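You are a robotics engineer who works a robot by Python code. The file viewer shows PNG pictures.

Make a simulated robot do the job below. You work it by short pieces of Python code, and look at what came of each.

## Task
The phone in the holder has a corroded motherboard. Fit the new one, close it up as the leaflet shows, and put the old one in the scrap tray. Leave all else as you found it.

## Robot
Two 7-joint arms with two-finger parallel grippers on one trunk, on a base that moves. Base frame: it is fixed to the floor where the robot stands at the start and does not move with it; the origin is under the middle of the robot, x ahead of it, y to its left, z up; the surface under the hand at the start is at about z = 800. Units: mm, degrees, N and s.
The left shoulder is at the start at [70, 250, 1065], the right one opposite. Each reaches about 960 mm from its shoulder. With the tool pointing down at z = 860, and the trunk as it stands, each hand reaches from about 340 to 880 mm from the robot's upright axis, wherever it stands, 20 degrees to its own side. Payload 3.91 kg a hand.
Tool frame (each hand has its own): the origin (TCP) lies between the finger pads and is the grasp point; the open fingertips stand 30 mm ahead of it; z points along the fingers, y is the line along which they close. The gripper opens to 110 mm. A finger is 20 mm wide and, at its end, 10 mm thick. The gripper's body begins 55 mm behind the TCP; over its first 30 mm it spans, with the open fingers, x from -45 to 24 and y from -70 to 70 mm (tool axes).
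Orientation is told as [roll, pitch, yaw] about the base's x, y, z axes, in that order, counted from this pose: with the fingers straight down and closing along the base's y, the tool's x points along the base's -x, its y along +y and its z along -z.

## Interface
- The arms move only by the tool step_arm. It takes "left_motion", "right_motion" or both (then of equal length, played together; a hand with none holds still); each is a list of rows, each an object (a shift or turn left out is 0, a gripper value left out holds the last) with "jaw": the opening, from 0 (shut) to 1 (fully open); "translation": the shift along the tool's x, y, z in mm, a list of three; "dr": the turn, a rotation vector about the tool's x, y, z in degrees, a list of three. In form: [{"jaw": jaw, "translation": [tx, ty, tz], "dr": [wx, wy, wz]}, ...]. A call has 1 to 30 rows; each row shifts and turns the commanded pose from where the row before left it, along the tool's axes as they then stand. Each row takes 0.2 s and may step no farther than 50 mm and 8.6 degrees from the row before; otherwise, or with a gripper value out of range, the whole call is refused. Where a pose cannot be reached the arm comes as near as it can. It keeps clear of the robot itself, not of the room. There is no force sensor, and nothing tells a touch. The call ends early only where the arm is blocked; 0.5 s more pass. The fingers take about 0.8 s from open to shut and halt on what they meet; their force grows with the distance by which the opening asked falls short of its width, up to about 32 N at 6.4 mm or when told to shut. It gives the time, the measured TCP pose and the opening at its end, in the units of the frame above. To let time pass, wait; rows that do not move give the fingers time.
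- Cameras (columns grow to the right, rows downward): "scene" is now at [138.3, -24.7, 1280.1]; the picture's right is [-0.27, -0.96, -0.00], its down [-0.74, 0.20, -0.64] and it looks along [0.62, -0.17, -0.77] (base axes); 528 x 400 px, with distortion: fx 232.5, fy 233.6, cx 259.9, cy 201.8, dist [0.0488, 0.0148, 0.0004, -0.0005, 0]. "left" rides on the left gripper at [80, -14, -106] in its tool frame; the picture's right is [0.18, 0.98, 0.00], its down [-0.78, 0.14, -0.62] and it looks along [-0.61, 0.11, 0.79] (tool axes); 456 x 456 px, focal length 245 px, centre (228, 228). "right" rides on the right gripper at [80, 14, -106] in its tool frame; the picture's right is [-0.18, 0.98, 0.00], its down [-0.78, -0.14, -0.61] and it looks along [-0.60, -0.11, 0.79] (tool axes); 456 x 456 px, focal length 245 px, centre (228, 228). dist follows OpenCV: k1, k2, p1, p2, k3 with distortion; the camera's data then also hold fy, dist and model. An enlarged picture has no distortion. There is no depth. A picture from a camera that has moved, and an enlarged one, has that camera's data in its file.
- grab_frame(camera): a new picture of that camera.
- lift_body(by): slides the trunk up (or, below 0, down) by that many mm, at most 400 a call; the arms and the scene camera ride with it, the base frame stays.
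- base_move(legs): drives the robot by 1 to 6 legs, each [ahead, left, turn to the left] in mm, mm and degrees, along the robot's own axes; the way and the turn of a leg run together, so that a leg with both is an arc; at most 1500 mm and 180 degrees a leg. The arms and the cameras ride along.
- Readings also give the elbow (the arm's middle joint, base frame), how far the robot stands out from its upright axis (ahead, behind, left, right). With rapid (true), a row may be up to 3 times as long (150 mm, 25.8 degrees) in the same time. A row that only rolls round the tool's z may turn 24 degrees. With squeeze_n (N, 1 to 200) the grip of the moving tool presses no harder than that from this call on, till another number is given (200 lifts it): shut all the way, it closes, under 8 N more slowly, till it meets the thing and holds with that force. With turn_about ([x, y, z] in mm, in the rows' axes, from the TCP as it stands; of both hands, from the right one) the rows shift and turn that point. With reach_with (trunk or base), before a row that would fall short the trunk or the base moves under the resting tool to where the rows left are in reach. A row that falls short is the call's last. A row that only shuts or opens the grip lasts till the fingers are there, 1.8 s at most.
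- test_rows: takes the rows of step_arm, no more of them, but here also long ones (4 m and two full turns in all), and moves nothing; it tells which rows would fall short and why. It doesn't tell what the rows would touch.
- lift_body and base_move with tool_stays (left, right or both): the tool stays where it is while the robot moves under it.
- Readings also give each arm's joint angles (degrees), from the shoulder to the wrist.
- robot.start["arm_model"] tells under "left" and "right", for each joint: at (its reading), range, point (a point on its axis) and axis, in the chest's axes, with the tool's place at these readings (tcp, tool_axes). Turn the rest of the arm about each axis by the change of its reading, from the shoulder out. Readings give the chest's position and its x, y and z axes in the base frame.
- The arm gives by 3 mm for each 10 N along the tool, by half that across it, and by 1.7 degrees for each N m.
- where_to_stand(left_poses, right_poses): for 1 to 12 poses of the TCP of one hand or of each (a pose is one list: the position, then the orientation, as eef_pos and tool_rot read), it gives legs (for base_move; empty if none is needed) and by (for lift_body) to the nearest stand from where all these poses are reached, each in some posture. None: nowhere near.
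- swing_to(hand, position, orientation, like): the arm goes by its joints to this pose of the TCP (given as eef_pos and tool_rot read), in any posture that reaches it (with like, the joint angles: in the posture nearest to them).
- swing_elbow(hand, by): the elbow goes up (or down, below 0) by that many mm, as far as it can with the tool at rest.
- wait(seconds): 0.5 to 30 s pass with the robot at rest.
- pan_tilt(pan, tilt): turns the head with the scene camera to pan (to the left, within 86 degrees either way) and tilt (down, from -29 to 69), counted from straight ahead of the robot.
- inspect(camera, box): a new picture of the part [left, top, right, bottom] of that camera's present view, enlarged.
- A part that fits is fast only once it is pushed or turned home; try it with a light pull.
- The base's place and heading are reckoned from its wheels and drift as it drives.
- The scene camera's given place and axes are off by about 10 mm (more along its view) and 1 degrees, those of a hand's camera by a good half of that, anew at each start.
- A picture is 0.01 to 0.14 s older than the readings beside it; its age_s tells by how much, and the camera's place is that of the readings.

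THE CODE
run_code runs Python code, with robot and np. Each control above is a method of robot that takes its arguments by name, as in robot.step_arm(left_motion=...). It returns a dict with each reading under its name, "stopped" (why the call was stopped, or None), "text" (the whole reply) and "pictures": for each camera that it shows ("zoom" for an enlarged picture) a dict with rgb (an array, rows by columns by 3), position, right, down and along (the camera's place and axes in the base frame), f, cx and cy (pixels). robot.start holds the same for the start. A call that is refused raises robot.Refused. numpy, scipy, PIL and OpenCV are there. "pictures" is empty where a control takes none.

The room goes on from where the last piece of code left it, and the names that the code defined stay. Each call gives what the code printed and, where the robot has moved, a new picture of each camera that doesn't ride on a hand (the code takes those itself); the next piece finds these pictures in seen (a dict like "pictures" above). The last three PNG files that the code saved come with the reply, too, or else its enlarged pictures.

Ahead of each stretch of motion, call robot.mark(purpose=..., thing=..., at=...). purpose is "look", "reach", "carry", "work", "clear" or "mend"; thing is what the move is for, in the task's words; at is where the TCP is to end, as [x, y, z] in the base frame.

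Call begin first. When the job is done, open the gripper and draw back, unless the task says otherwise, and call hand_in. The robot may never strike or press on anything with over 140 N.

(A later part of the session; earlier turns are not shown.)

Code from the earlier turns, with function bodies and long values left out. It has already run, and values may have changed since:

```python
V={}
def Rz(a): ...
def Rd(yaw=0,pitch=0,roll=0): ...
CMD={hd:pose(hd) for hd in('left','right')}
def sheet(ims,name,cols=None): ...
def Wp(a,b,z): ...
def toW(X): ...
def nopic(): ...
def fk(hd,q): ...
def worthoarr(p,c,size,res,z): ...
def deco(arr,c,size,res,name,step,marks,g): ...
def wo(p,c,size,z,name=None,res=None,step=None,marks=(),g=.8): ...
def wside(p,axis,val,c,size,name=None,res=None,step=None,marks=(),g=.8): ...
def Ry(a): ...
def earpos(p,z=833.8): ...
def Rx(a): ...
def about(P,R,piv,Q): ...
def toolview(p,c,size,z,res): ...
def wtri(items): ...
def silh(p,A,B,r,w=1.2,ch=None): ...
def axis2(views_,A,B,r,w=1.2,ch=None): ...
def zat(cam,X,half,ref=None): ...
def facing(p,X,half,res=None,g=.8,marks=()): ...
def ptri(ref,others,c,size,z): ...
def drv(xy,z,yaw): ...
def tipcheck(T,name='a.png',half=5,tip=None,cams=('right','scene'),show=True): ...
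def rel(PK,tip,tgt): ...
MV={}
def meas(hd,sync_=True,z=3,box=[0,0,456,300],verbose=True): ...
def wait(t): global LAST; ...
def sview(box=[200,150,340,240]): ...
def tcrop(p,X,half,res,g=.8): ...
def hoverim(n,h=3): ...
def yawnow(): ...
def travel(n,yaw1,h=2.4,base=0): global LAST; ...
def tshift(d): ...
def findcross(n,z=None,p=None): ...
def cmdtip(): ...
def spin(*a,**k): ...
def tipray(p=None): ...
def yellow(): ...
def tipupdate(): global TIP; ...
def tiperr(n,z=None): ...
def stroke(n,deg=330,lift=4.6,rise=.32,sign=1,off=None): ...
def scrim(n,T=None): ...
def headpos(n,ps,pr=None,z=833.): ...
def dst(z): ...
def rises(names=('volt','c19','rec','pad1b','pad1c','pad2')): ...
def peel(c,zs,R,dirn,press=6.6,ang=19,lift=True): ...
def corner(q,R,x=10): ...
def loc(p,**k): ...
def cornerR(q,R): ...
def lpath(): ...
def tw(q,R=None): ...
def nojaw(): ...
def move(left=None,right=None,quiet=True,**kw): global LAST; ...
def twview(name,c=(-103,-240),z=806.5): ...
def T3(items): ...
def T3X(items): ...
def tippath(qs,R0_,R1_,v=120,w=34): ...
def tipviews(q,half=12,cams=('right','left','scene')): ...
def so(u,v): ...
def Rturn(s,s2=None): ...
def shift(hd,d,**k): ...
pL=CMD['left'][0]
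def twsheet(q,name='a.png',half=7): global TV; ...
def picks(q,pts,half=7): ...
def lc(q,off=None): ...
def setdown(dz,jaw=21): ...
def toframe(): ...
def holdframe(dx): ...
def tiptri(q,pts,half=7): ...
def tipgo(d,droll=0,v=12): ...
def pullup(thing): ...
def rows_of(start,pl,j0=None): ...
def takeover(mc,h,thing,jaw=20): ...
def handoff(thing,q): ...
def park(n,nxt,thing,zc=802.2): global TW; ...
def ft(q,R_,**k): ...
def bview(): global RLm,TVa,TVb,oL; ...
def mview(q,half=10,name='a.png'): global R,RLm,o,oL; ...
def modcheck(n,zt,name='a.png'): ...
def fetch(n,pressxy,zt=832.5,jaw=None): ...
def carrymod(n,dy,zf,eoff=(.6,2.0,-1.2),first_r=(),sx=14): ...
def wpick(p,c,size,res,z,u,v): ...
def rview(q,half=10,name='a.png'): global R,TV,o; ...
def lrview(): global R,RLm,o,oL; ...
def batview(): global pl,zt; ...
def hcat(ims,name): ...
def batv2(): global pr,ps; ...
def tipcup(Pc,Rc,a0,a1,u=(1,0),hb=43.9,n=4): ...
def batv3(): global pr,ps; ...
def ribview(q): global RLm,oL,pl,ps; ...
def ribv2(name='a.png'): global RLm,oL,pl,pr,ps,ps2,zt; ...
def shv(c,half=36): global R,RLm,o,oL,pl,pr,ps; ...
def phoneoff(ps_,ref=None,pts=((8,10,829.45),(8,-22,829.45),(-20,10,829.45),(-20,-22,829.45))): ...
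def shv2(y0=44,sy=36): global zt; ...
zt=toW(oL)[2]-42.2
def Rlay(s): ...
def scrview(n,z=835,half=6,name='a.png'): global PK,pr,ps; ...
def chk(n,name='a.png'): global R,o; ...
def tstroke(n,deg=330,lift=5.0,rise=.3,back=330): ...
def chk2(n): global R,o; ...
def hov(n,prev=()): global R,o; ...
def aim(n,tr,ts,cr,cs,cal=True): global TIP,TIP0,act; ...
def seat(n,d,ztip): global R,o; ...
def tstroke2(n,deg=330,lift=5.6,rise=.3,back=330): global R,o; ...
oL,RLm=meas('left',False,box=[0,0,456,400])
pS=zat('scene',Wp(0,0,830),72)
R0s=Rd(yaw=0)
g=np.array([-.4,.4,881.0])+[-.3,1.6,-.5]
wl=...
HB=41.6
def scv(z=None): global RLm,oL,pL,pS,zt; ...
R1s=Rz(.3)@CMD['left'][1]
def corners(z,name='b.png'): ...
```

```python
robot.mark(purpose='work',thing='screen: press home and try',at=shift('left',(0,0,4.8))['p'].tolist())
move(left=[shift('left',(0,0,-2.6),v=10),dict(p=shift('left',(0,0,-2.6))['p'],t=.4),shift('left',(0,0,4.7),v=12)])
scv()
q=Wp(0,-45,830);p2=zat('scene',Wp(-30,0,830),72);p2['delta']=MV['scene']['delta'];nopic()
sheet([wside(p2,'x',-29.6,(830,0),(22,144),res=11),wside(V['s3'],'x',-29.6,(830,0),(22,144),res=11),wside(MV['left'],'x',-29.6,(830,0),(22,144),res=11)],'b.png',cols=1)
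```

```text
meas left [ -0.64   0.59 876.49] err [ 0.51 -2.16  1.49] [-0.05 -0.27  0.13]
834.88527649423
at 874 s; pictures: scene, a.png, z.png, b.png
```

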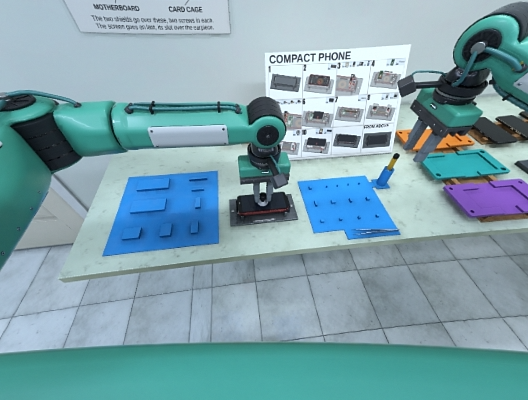

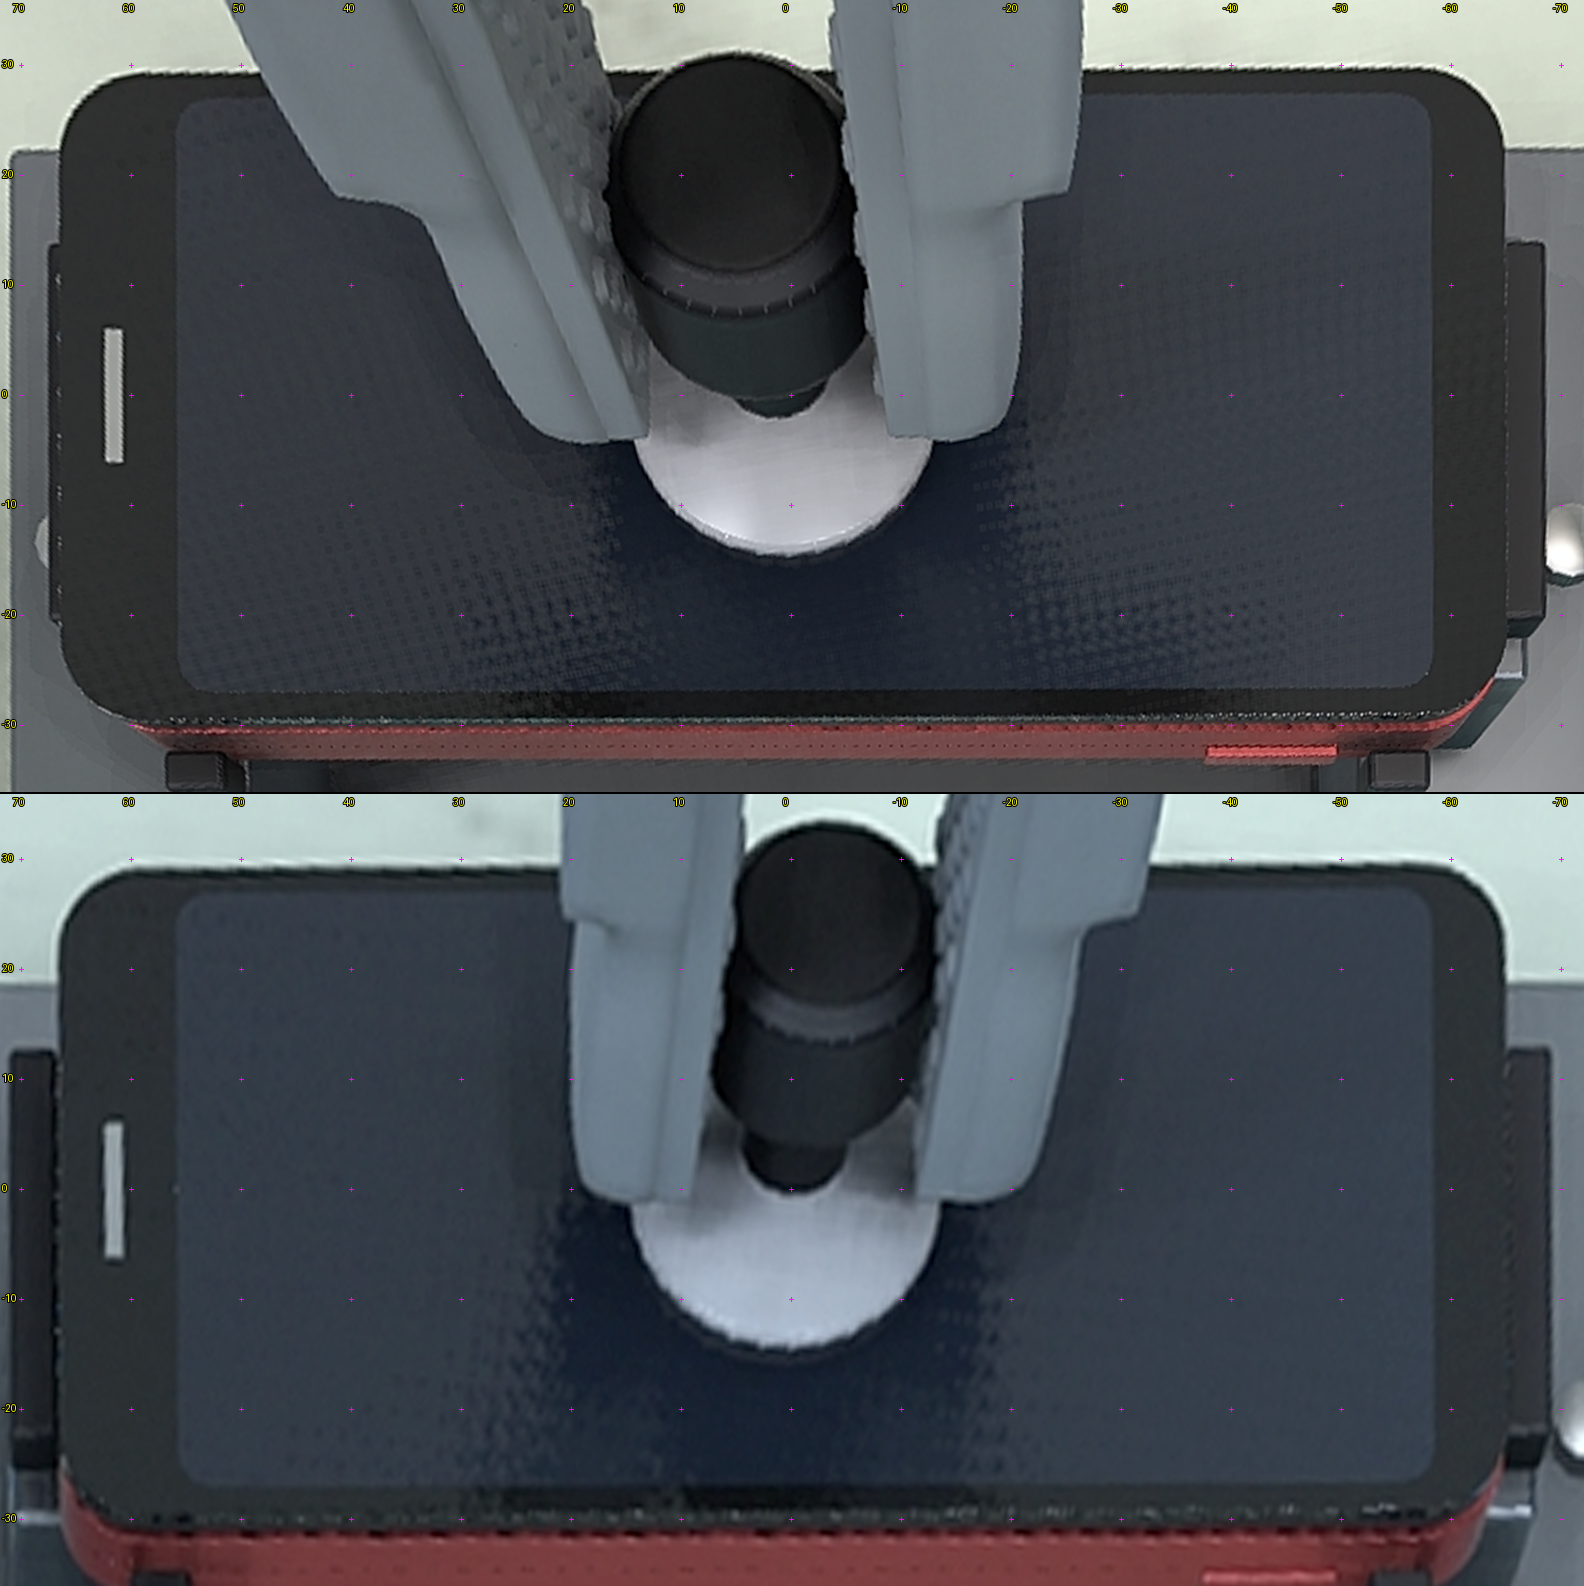

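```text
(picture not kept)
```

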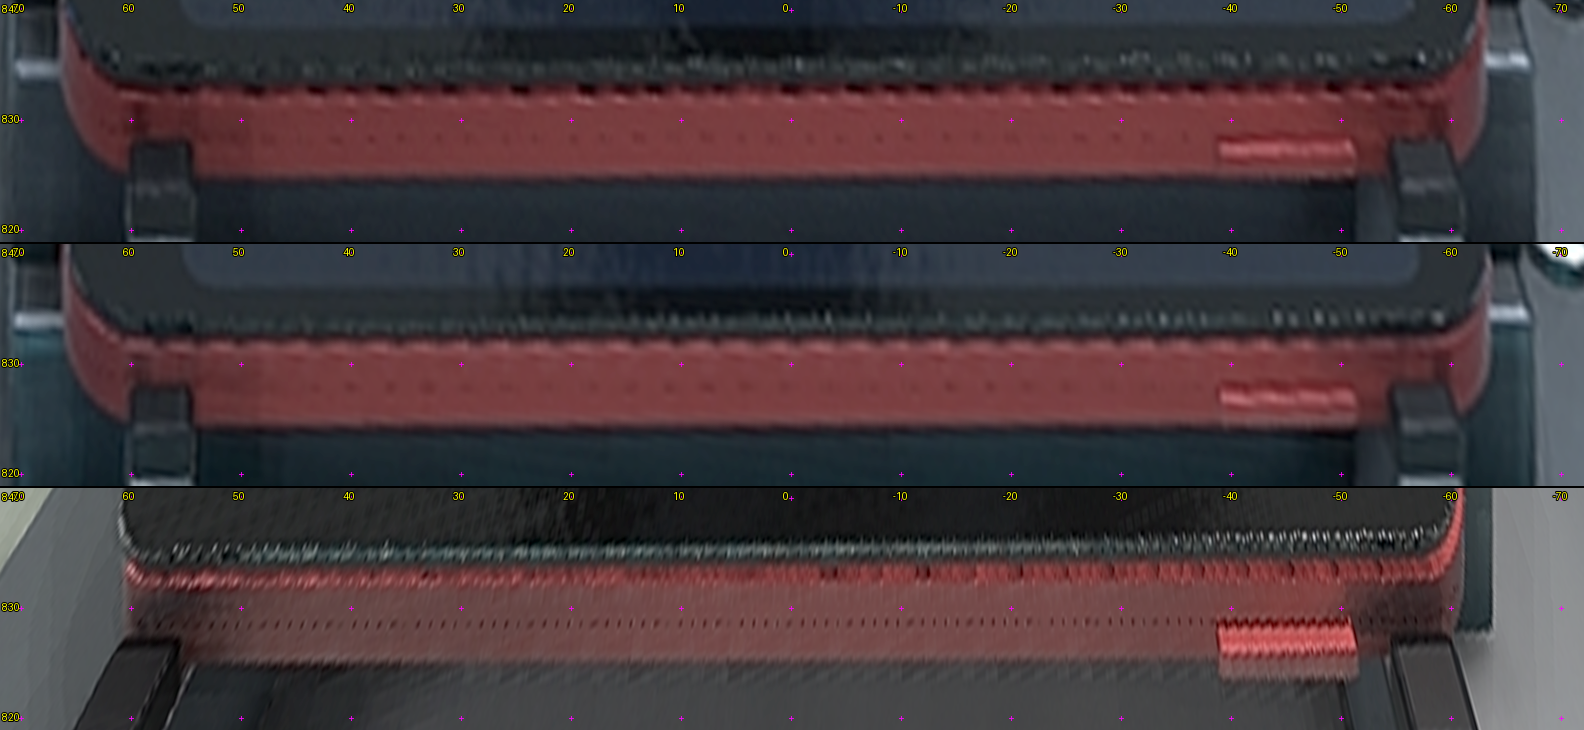

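```python
robot.mark(purpose='mend',thing='screen',at=shift('left',(.4,-.1,-.3))['p'].tolist())
move(left=[shift('left',(.4,-.1,-.2),t=.2)])
def edges():
    global oL,RLm
    oL,RLm=meas('left',False,box=[0,0,456,400]);zt=toW(oL)[2]-HB;out=[]
    ims=[]
    for y in (45,-28):
        p=zat('left',Wp(-29,y,833),12,MV['left']);p2=zat('left',Wp(29,y+(8 if y>0 else -20),833),12,MV['left'])
        ims+=[wo(p,(-29.5,y),(7,4),zt,res=80,g=.6),wo(p,(-29.5,y),(7,4),831.8,res=80,g=.6),wo(p2,(29.5,y+(8 if y>0 else -20)),(7,4),zt,res=80,g=.6)]
    nopic();print(zt,earpos(MV['left'],zt));hcat(ims,'b.png')
edges()
```

```text
meas left [  0.34  -0.4  876.63] err [ 1.09 -3.05  1.83] [-0.01 -0.26  0.16]
835.0282630986725 [  1.01  60.71 835.03]
at 875 s; pictures: scene, z.png, b.png
```

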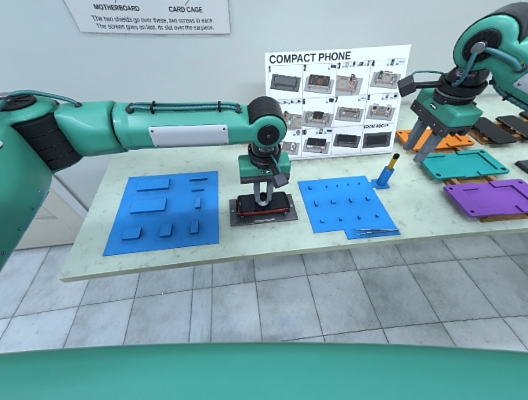

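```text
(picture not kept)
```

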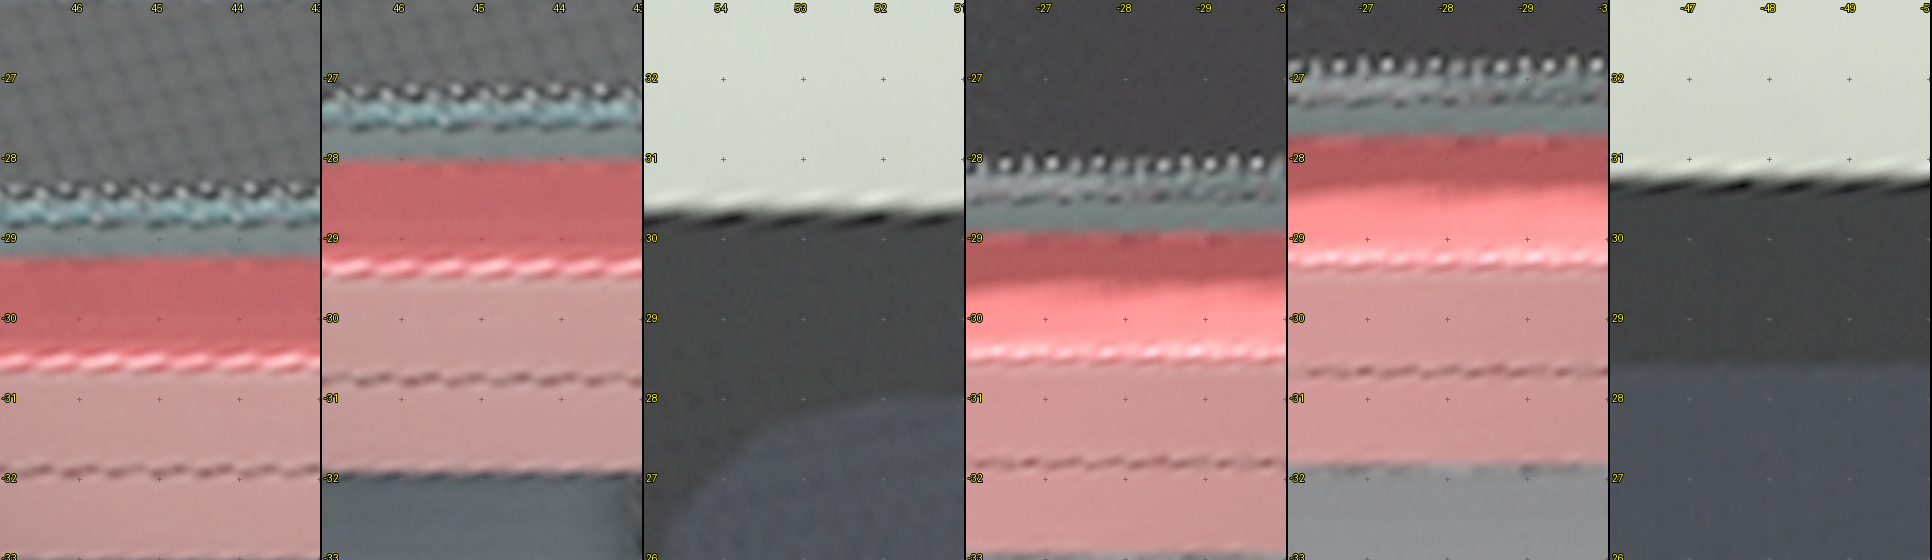

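```python
move(left=[shift('left',(-.42,.15,3),v=15),shift('left',(-.42,.15,-.3),v=9)])
edges()
```

```text
meas left [ -0.89   0.   875.98] err [ 0.28 -2.8   1.48] [-0.07 -0.24  0.13]
834.3820039728103 [ -0.29  61.02 834.38]
at 876 s; pictures: scene, z.png, b.png
```

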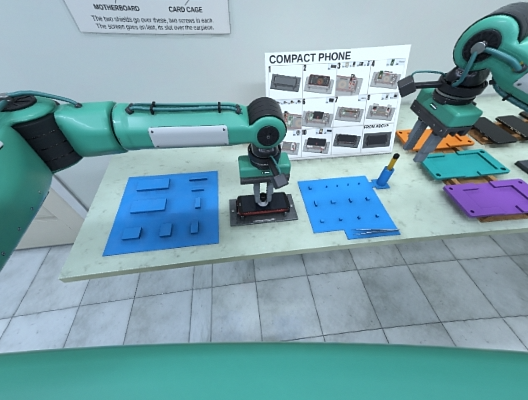

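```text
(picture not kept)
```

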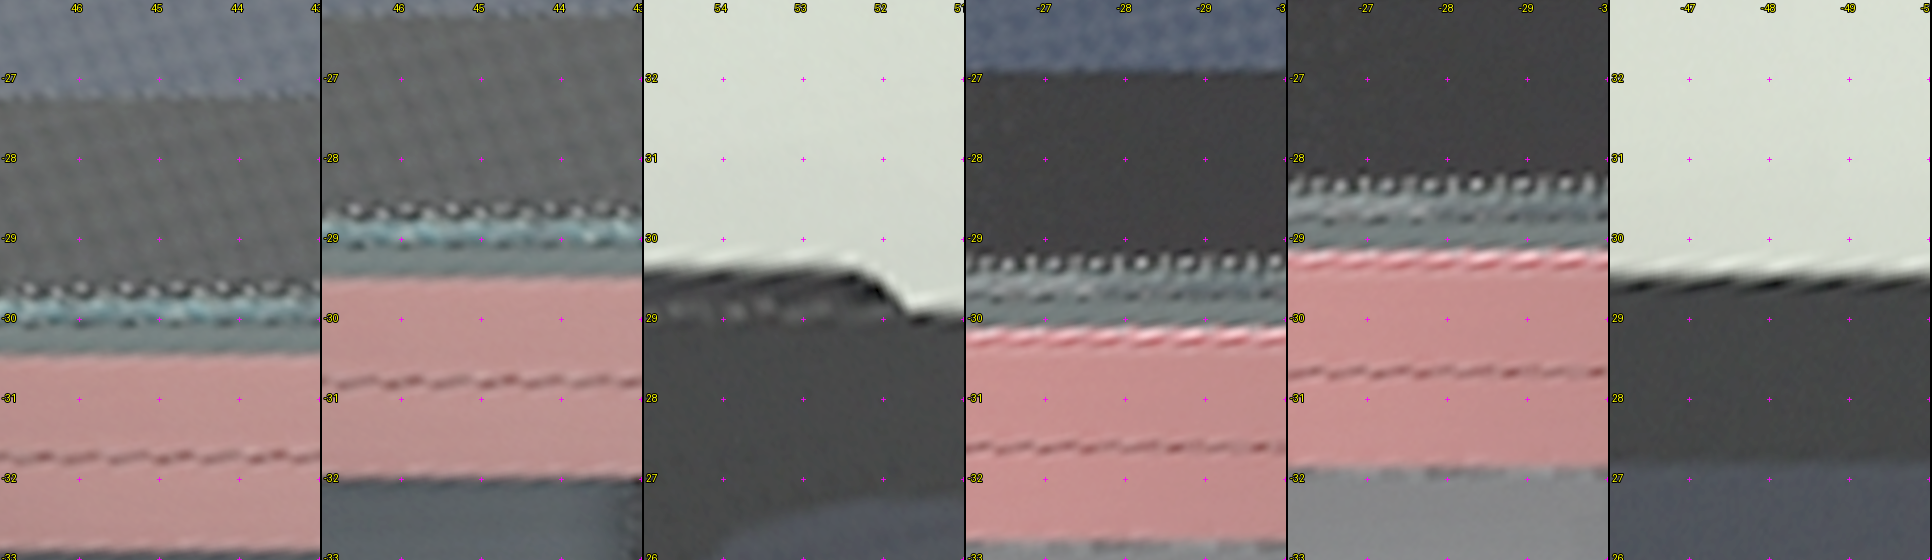

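```python
move(left=[shift('left',(.95,.3,1.5),v=10),shift('left',(.5,.45,3.3),v=10),shift('left',(.5,.45,0),v=9)])
edges()
```

```text
meas left [  0.05   0.38 876.46] err [ 0.72 -2.87  1.96] [-0.03 -0.24  0.14]
834.863970069328 [  0.63  61.45 834.86]
at 877 s; pictures: scene, z.png, b.png
```

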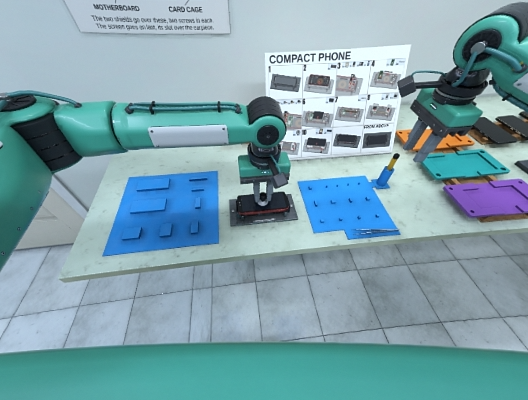

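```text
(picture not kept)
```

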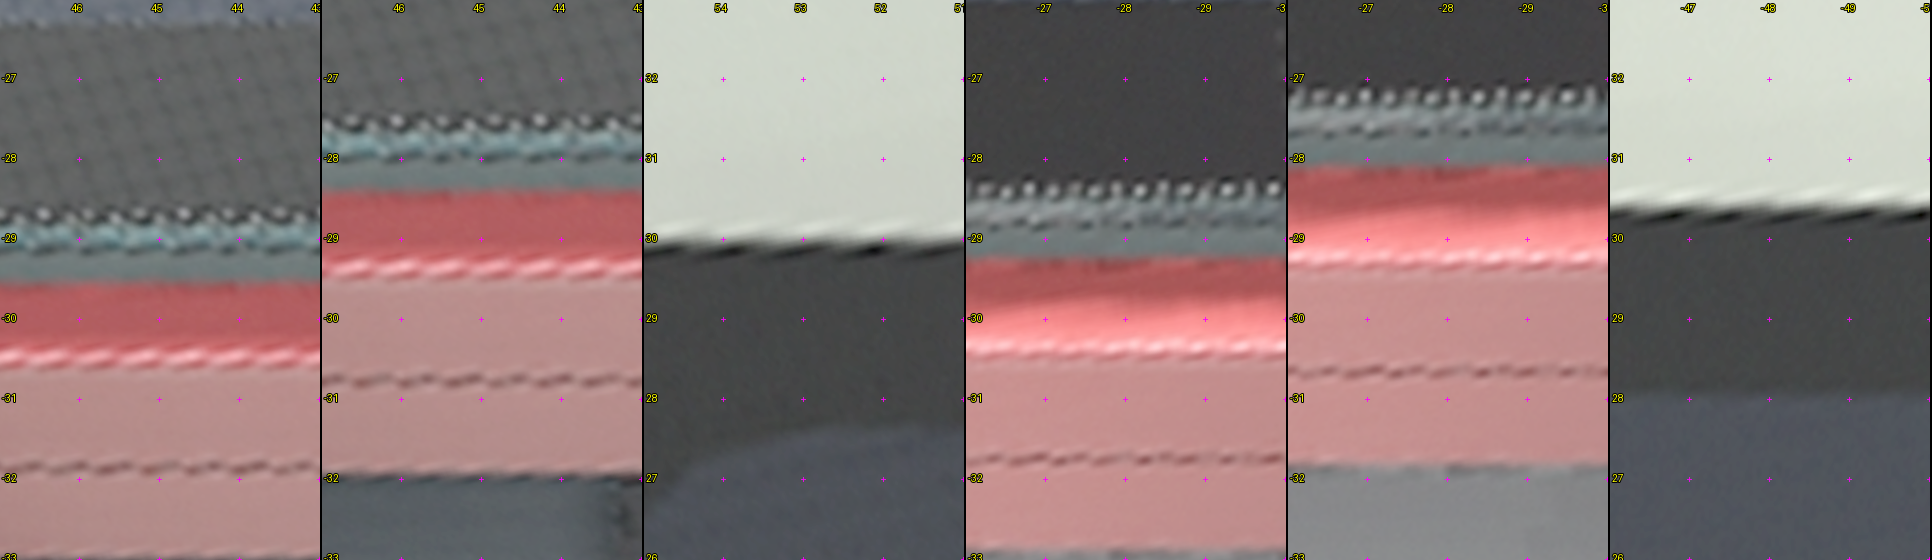

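```python
move(left=[shift('left',(-.1,0,-1.1),t=.4)])
edges()
```

```text
meas left [ -0.08   0.51 875.53] err [ 0.69 -2.74  2.13] [-0.04 -0.24  0.14]
833.9286115609277 [  0.55  61.57 833.93]
at 877 s; pictures: scene, z.png, b.png
```

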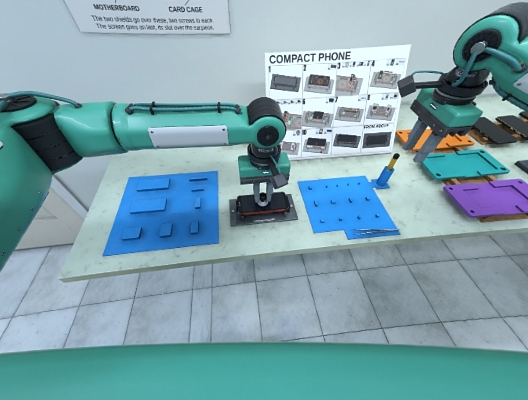

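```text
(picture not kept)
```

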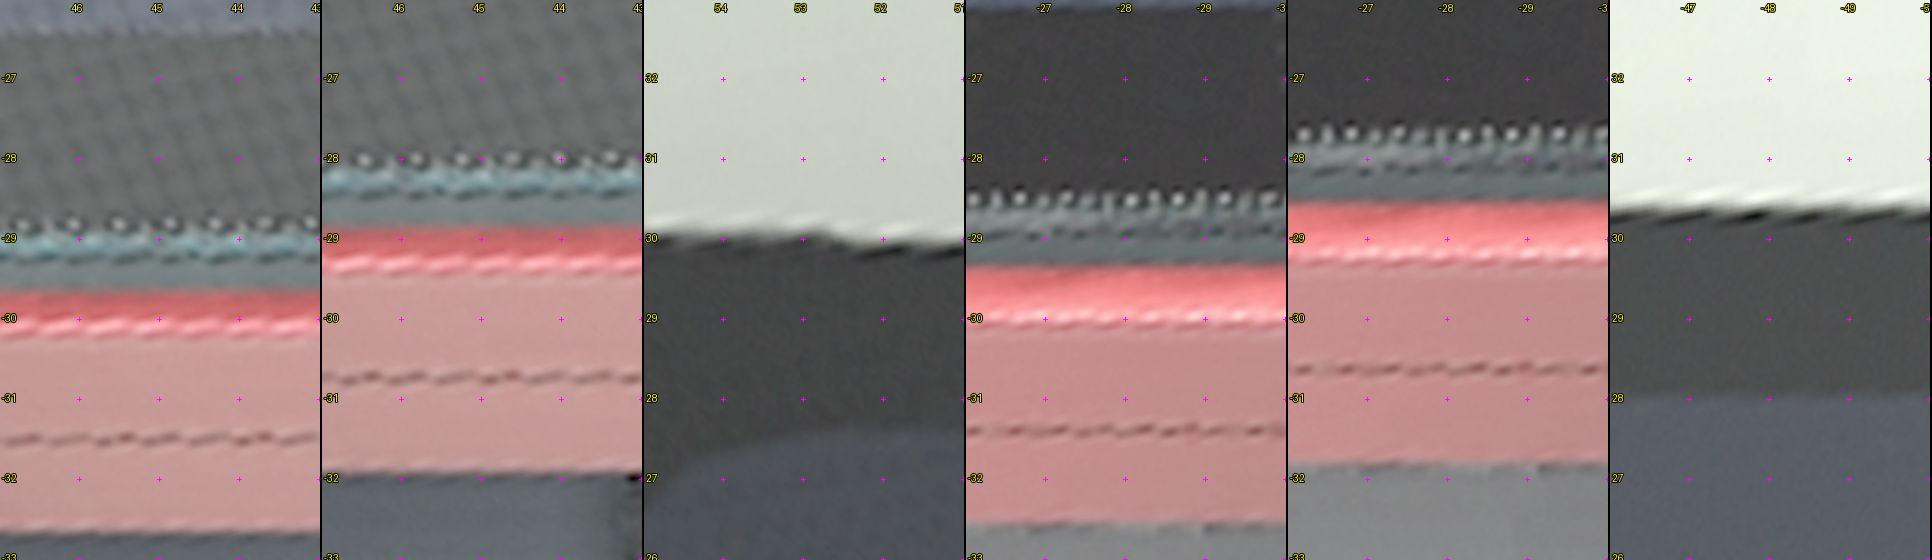

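```python
robot.mark(purpose='work',thing='screen: press home',at=shift('left',(-.1,0,-8.2))['p'].tolist())
move(left=[shift('left',(-.15,0,-8.2),v=12)])
edges()
```

```text
meas left [ -0.25   0.57 875.42] err [ 0.67 -2.68 10.22] [-0.13 -0.46  0.15]
833.8187395392735 [  0.6   61.59 833.82]
at 879 s; pictures: scene, z.png, b.png
```

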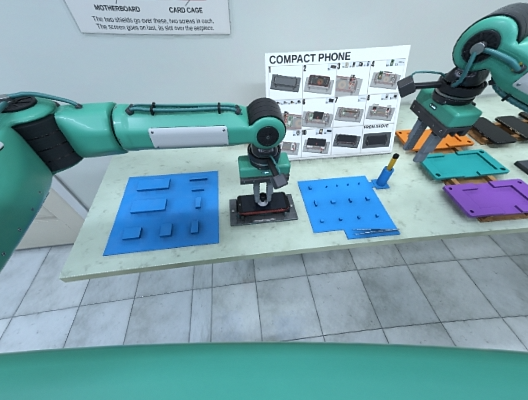

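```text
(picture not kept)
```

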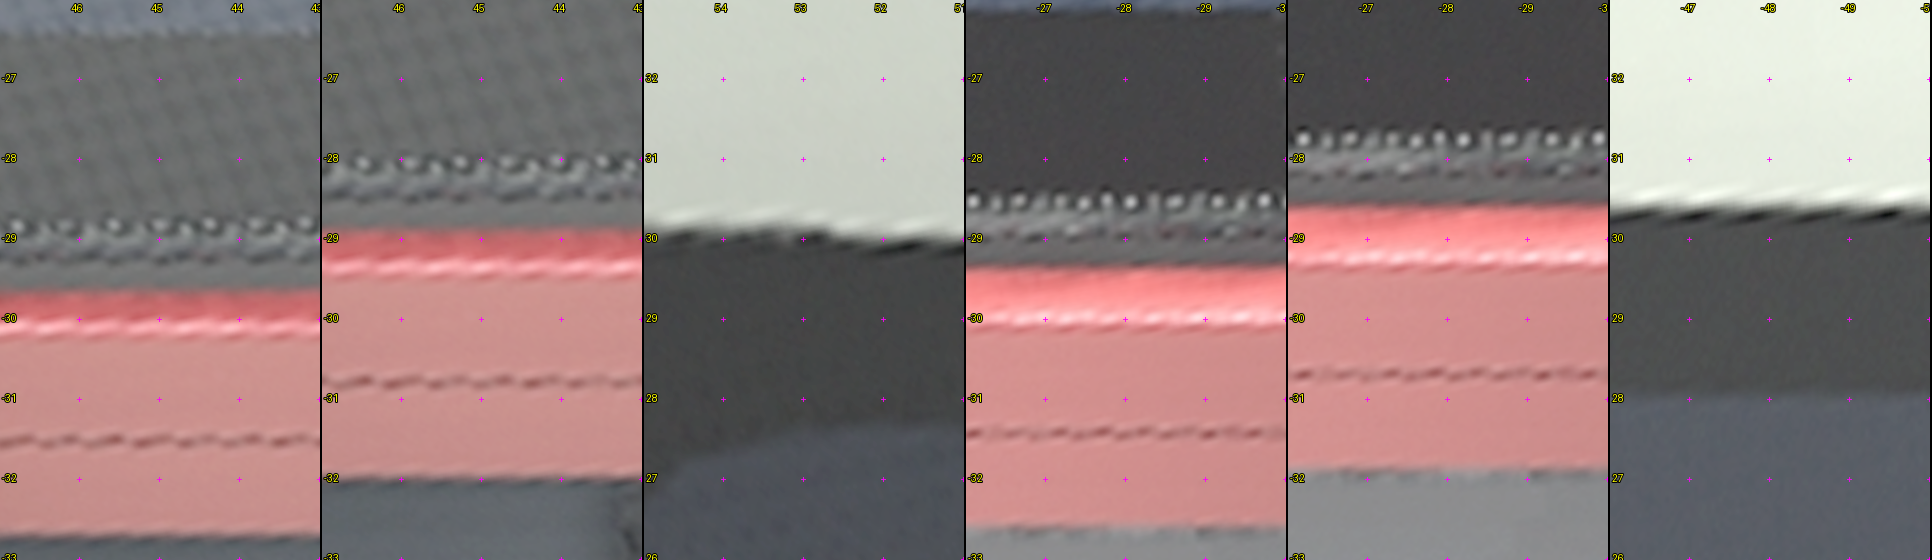

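```python
scv(); edges()
corners(831.8,'c.png')
```

```text
meas left [ -0.24   0.58 875.4 ] err [ 0.68 -2.67 10.2 ] [-0.13 -0.46  0.16]
833.7966985409774
meas left [ -0.25   0.59 875.39] err [ 0.67 -2.66 10.19] [-0.14 -0.46  0.15]
833.7856846503838 [  0.59  61.59 833.79]
at 879 s; pictures: b.png, z.png, c.png
```

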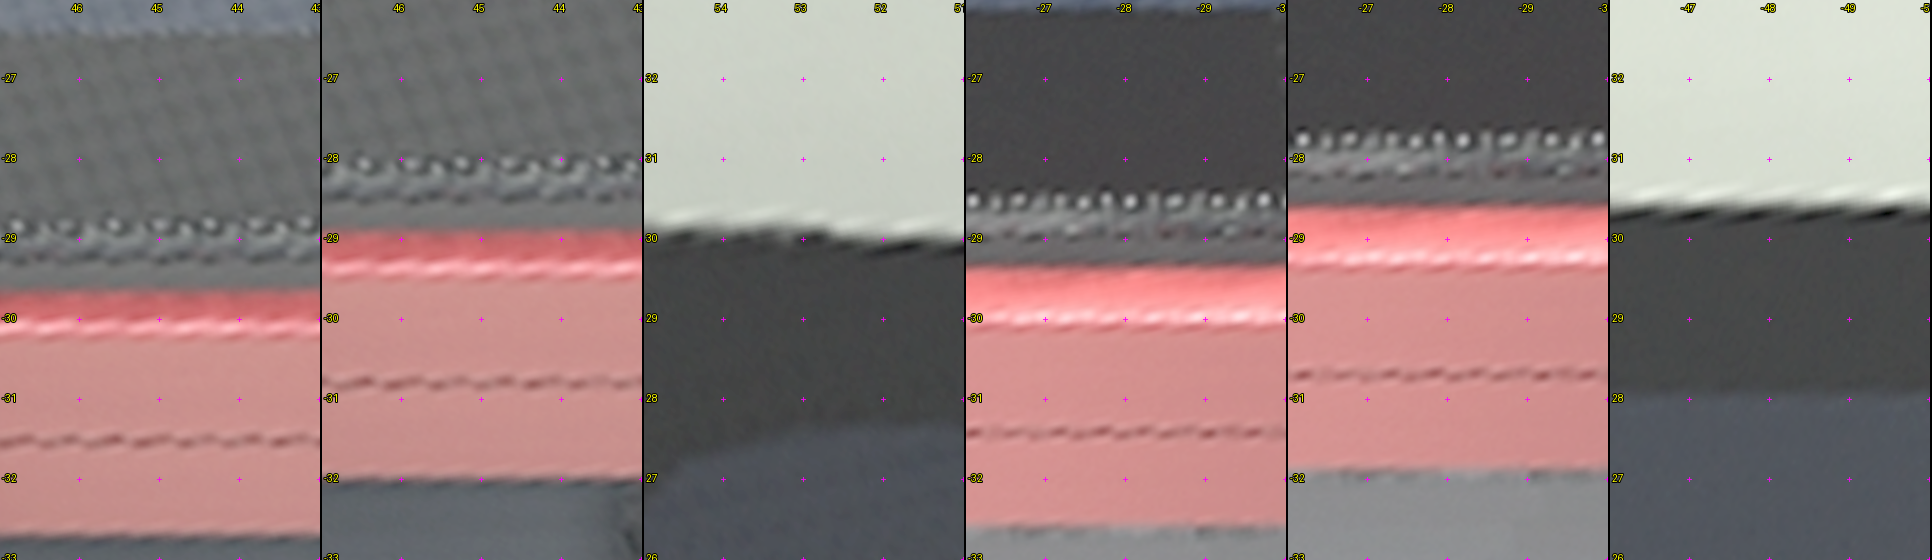

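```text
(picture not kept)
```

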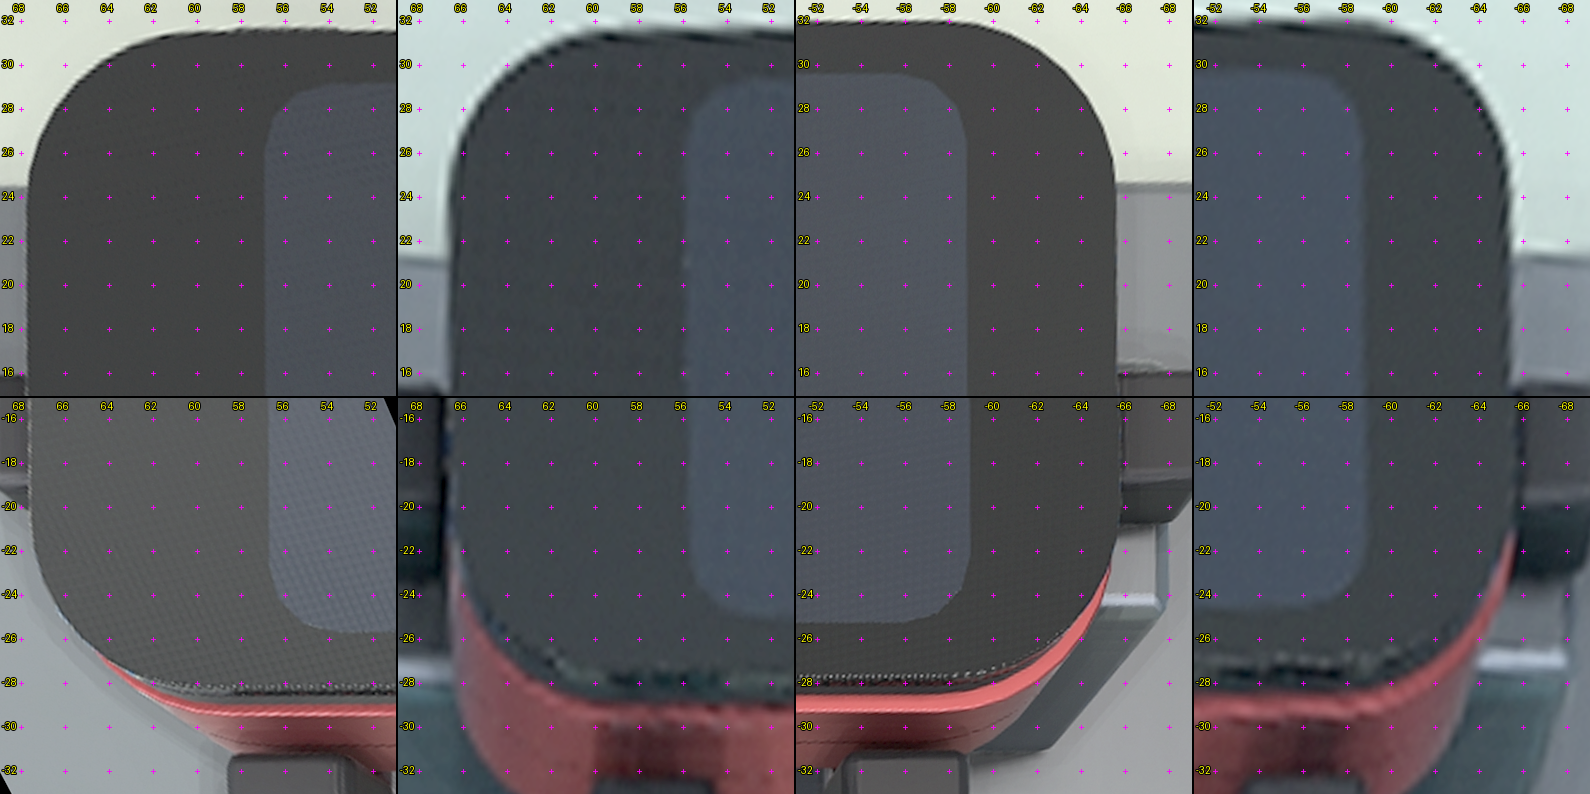

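```python
from PIL import Image
r=robot.grab_frame(camera='scene');im=r['pictures']['scene']['rgb']
Image.fromarray(im).resize((1584,1200),Image.BICUBIC).save('a.png')
r=robot.grab_frame(camera='left');im=r['pictures']['left']['rgb']
Image.fromarray(im).resize((912,912),Image.BICUBIC).save('b.png')
import os;print([f for f in os.listdir('.') if f.endswith('png')])
```

```text
['s0.png', 'a.png', 'c.png', 's1.png', 'z.png', 'b.png']
at 879 s; pictures: a.png, b.png
```

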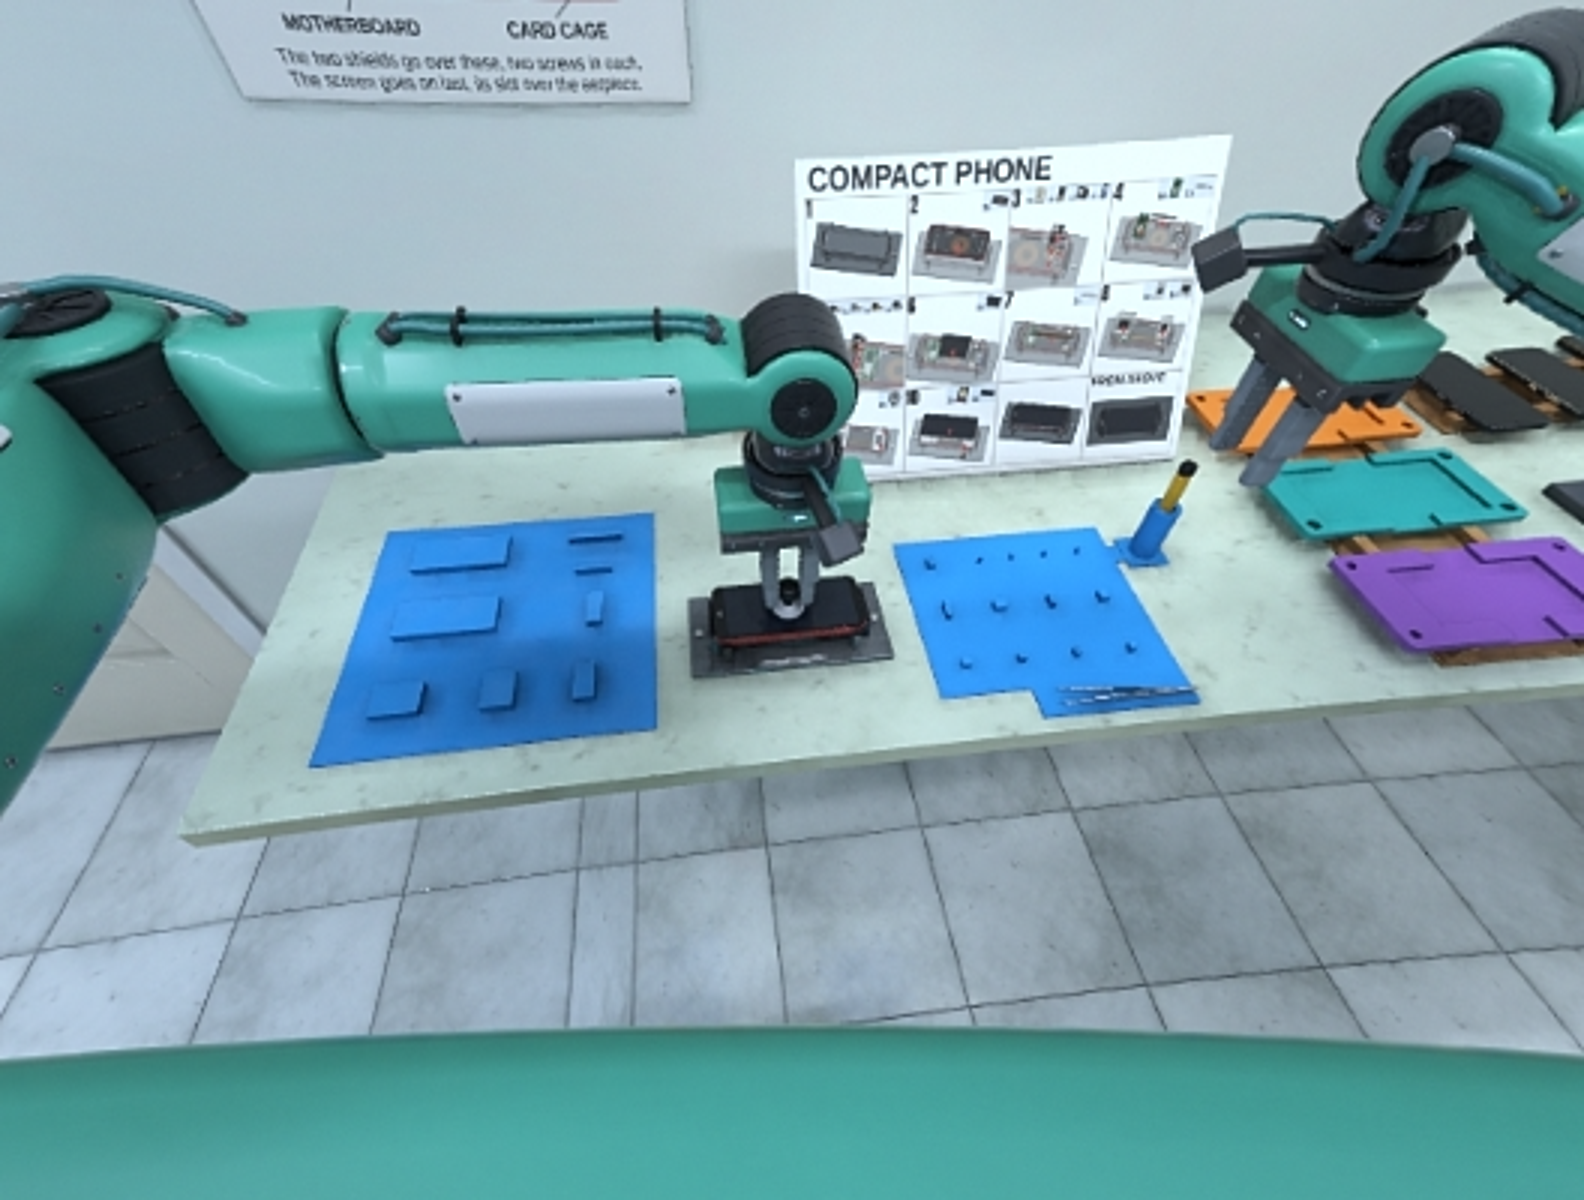

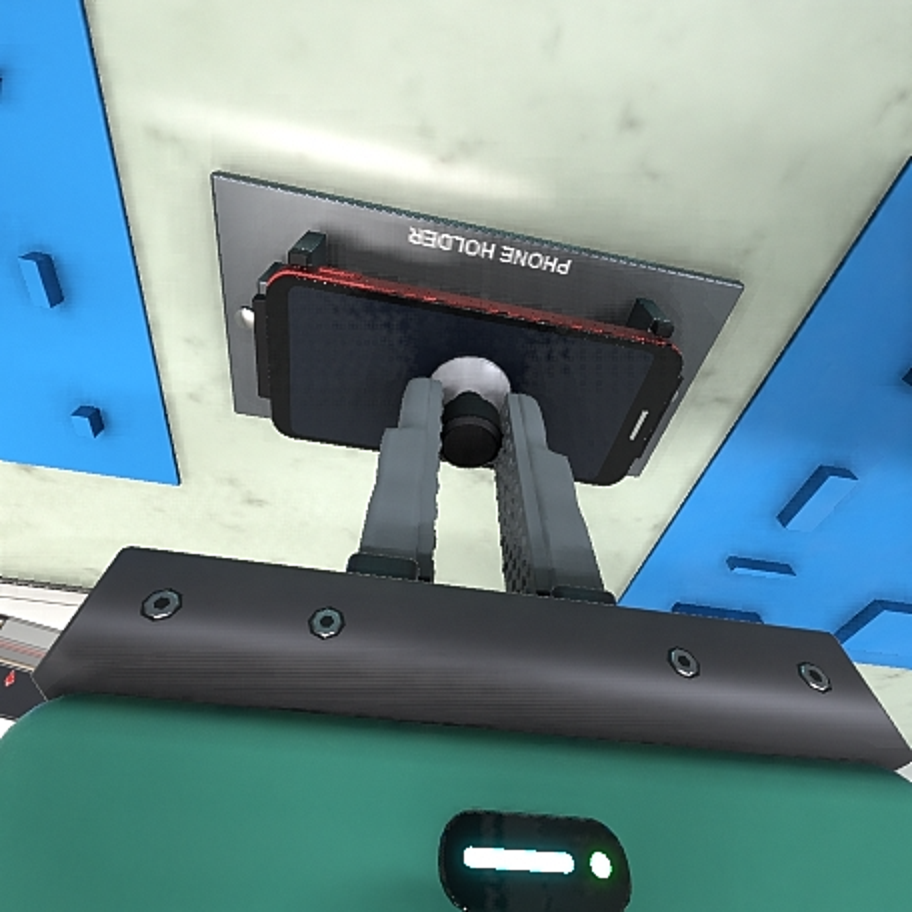

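```python
ims=[]
for box in ([285,120,345,165],[330,115,395,160]):
    r=robot.inspect(camera='scene',box=box);ims.append(r['pictures']['zoom']['rgb']);print(ims[-1].shape)
Image.fromarray(ims[0]).resize((1200,900),Image.BICUBIC).save('a.png')
Image.fromarray(ims[1]).resize((1300,900),Image.BICUBIC).save('b.png')
```

```text
(399, 528, 3)
(399, 528, 3)
at 879 s; pictures: a.png, b.png
```

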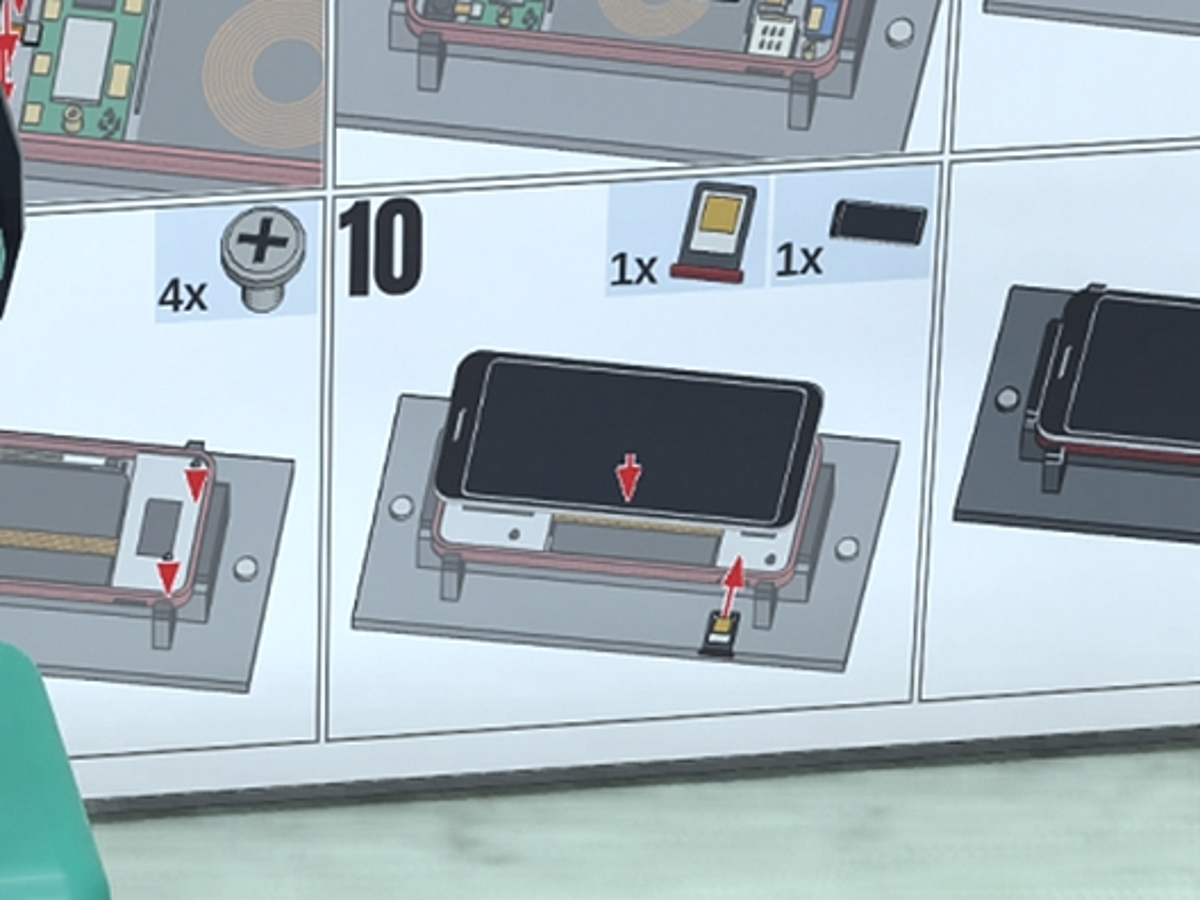

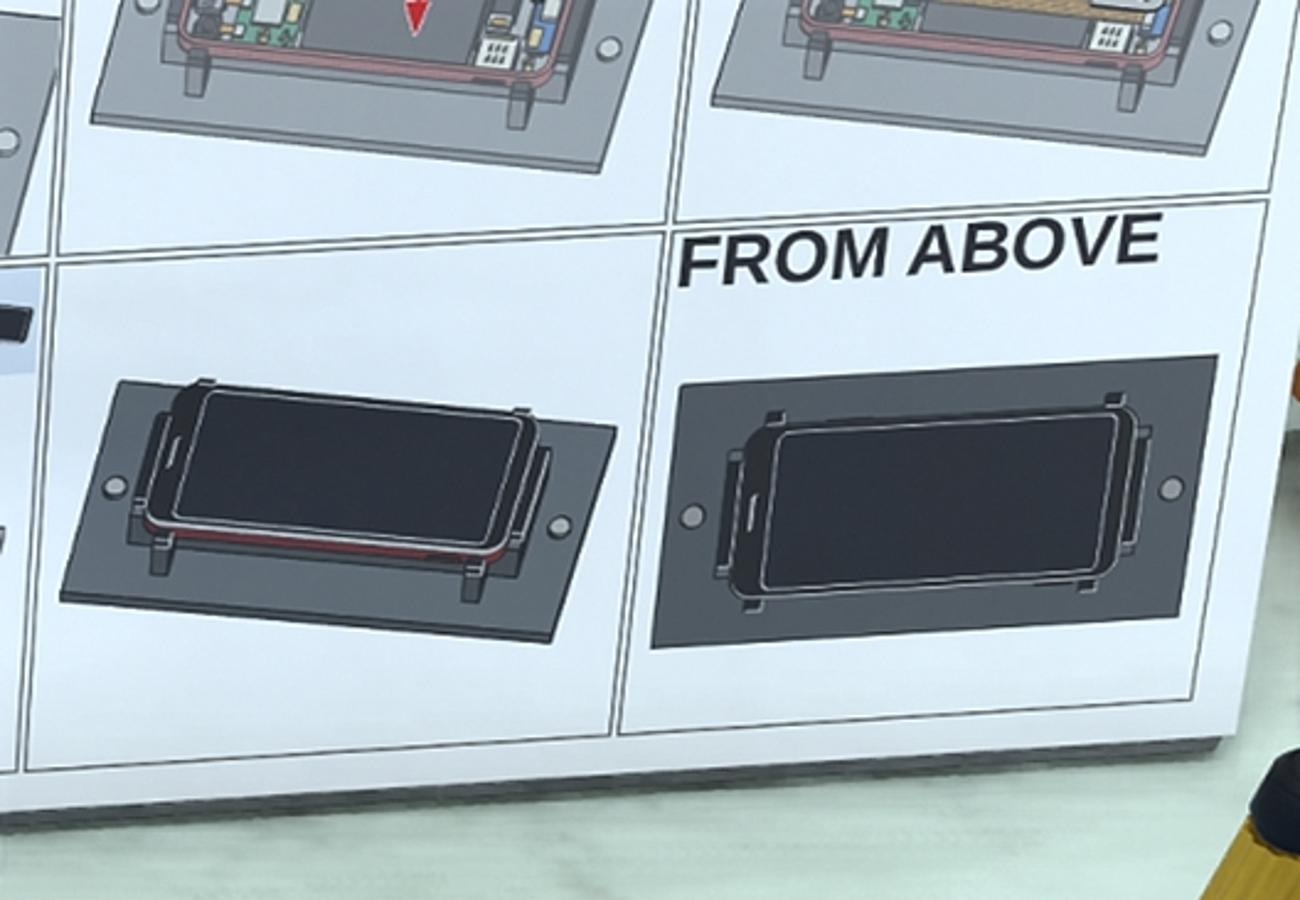

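```python
Pc,Rc=CMD['left'];Pc=Pc.copy();Rc=Rc.copy()
robot.mark(purpose='work',thing='screen',at=[float(v) for v in Wp(0,12,877)])
tipcup(Pc,Rc,0,17,u=(0,1),hb=41.6-8.4)
scv(833.8)
ims=[]
for y in (45,-28):
    p=zat('left',Wp(-29,y,833),12,MV['left'])
    ims+=[wo(p,(-29.5,y),(7,4),831.8,res=80,g=.6)]
nopic();hcat(ims,'b.png')
```

```text
meas left [ -0.09  11.05 875.78] err [ 0.83 -2.47  8.23] [ 0.05 -0.48  0.26]
833.8
at 881 s; pictures: scene, a.png, z.png, b.png
```

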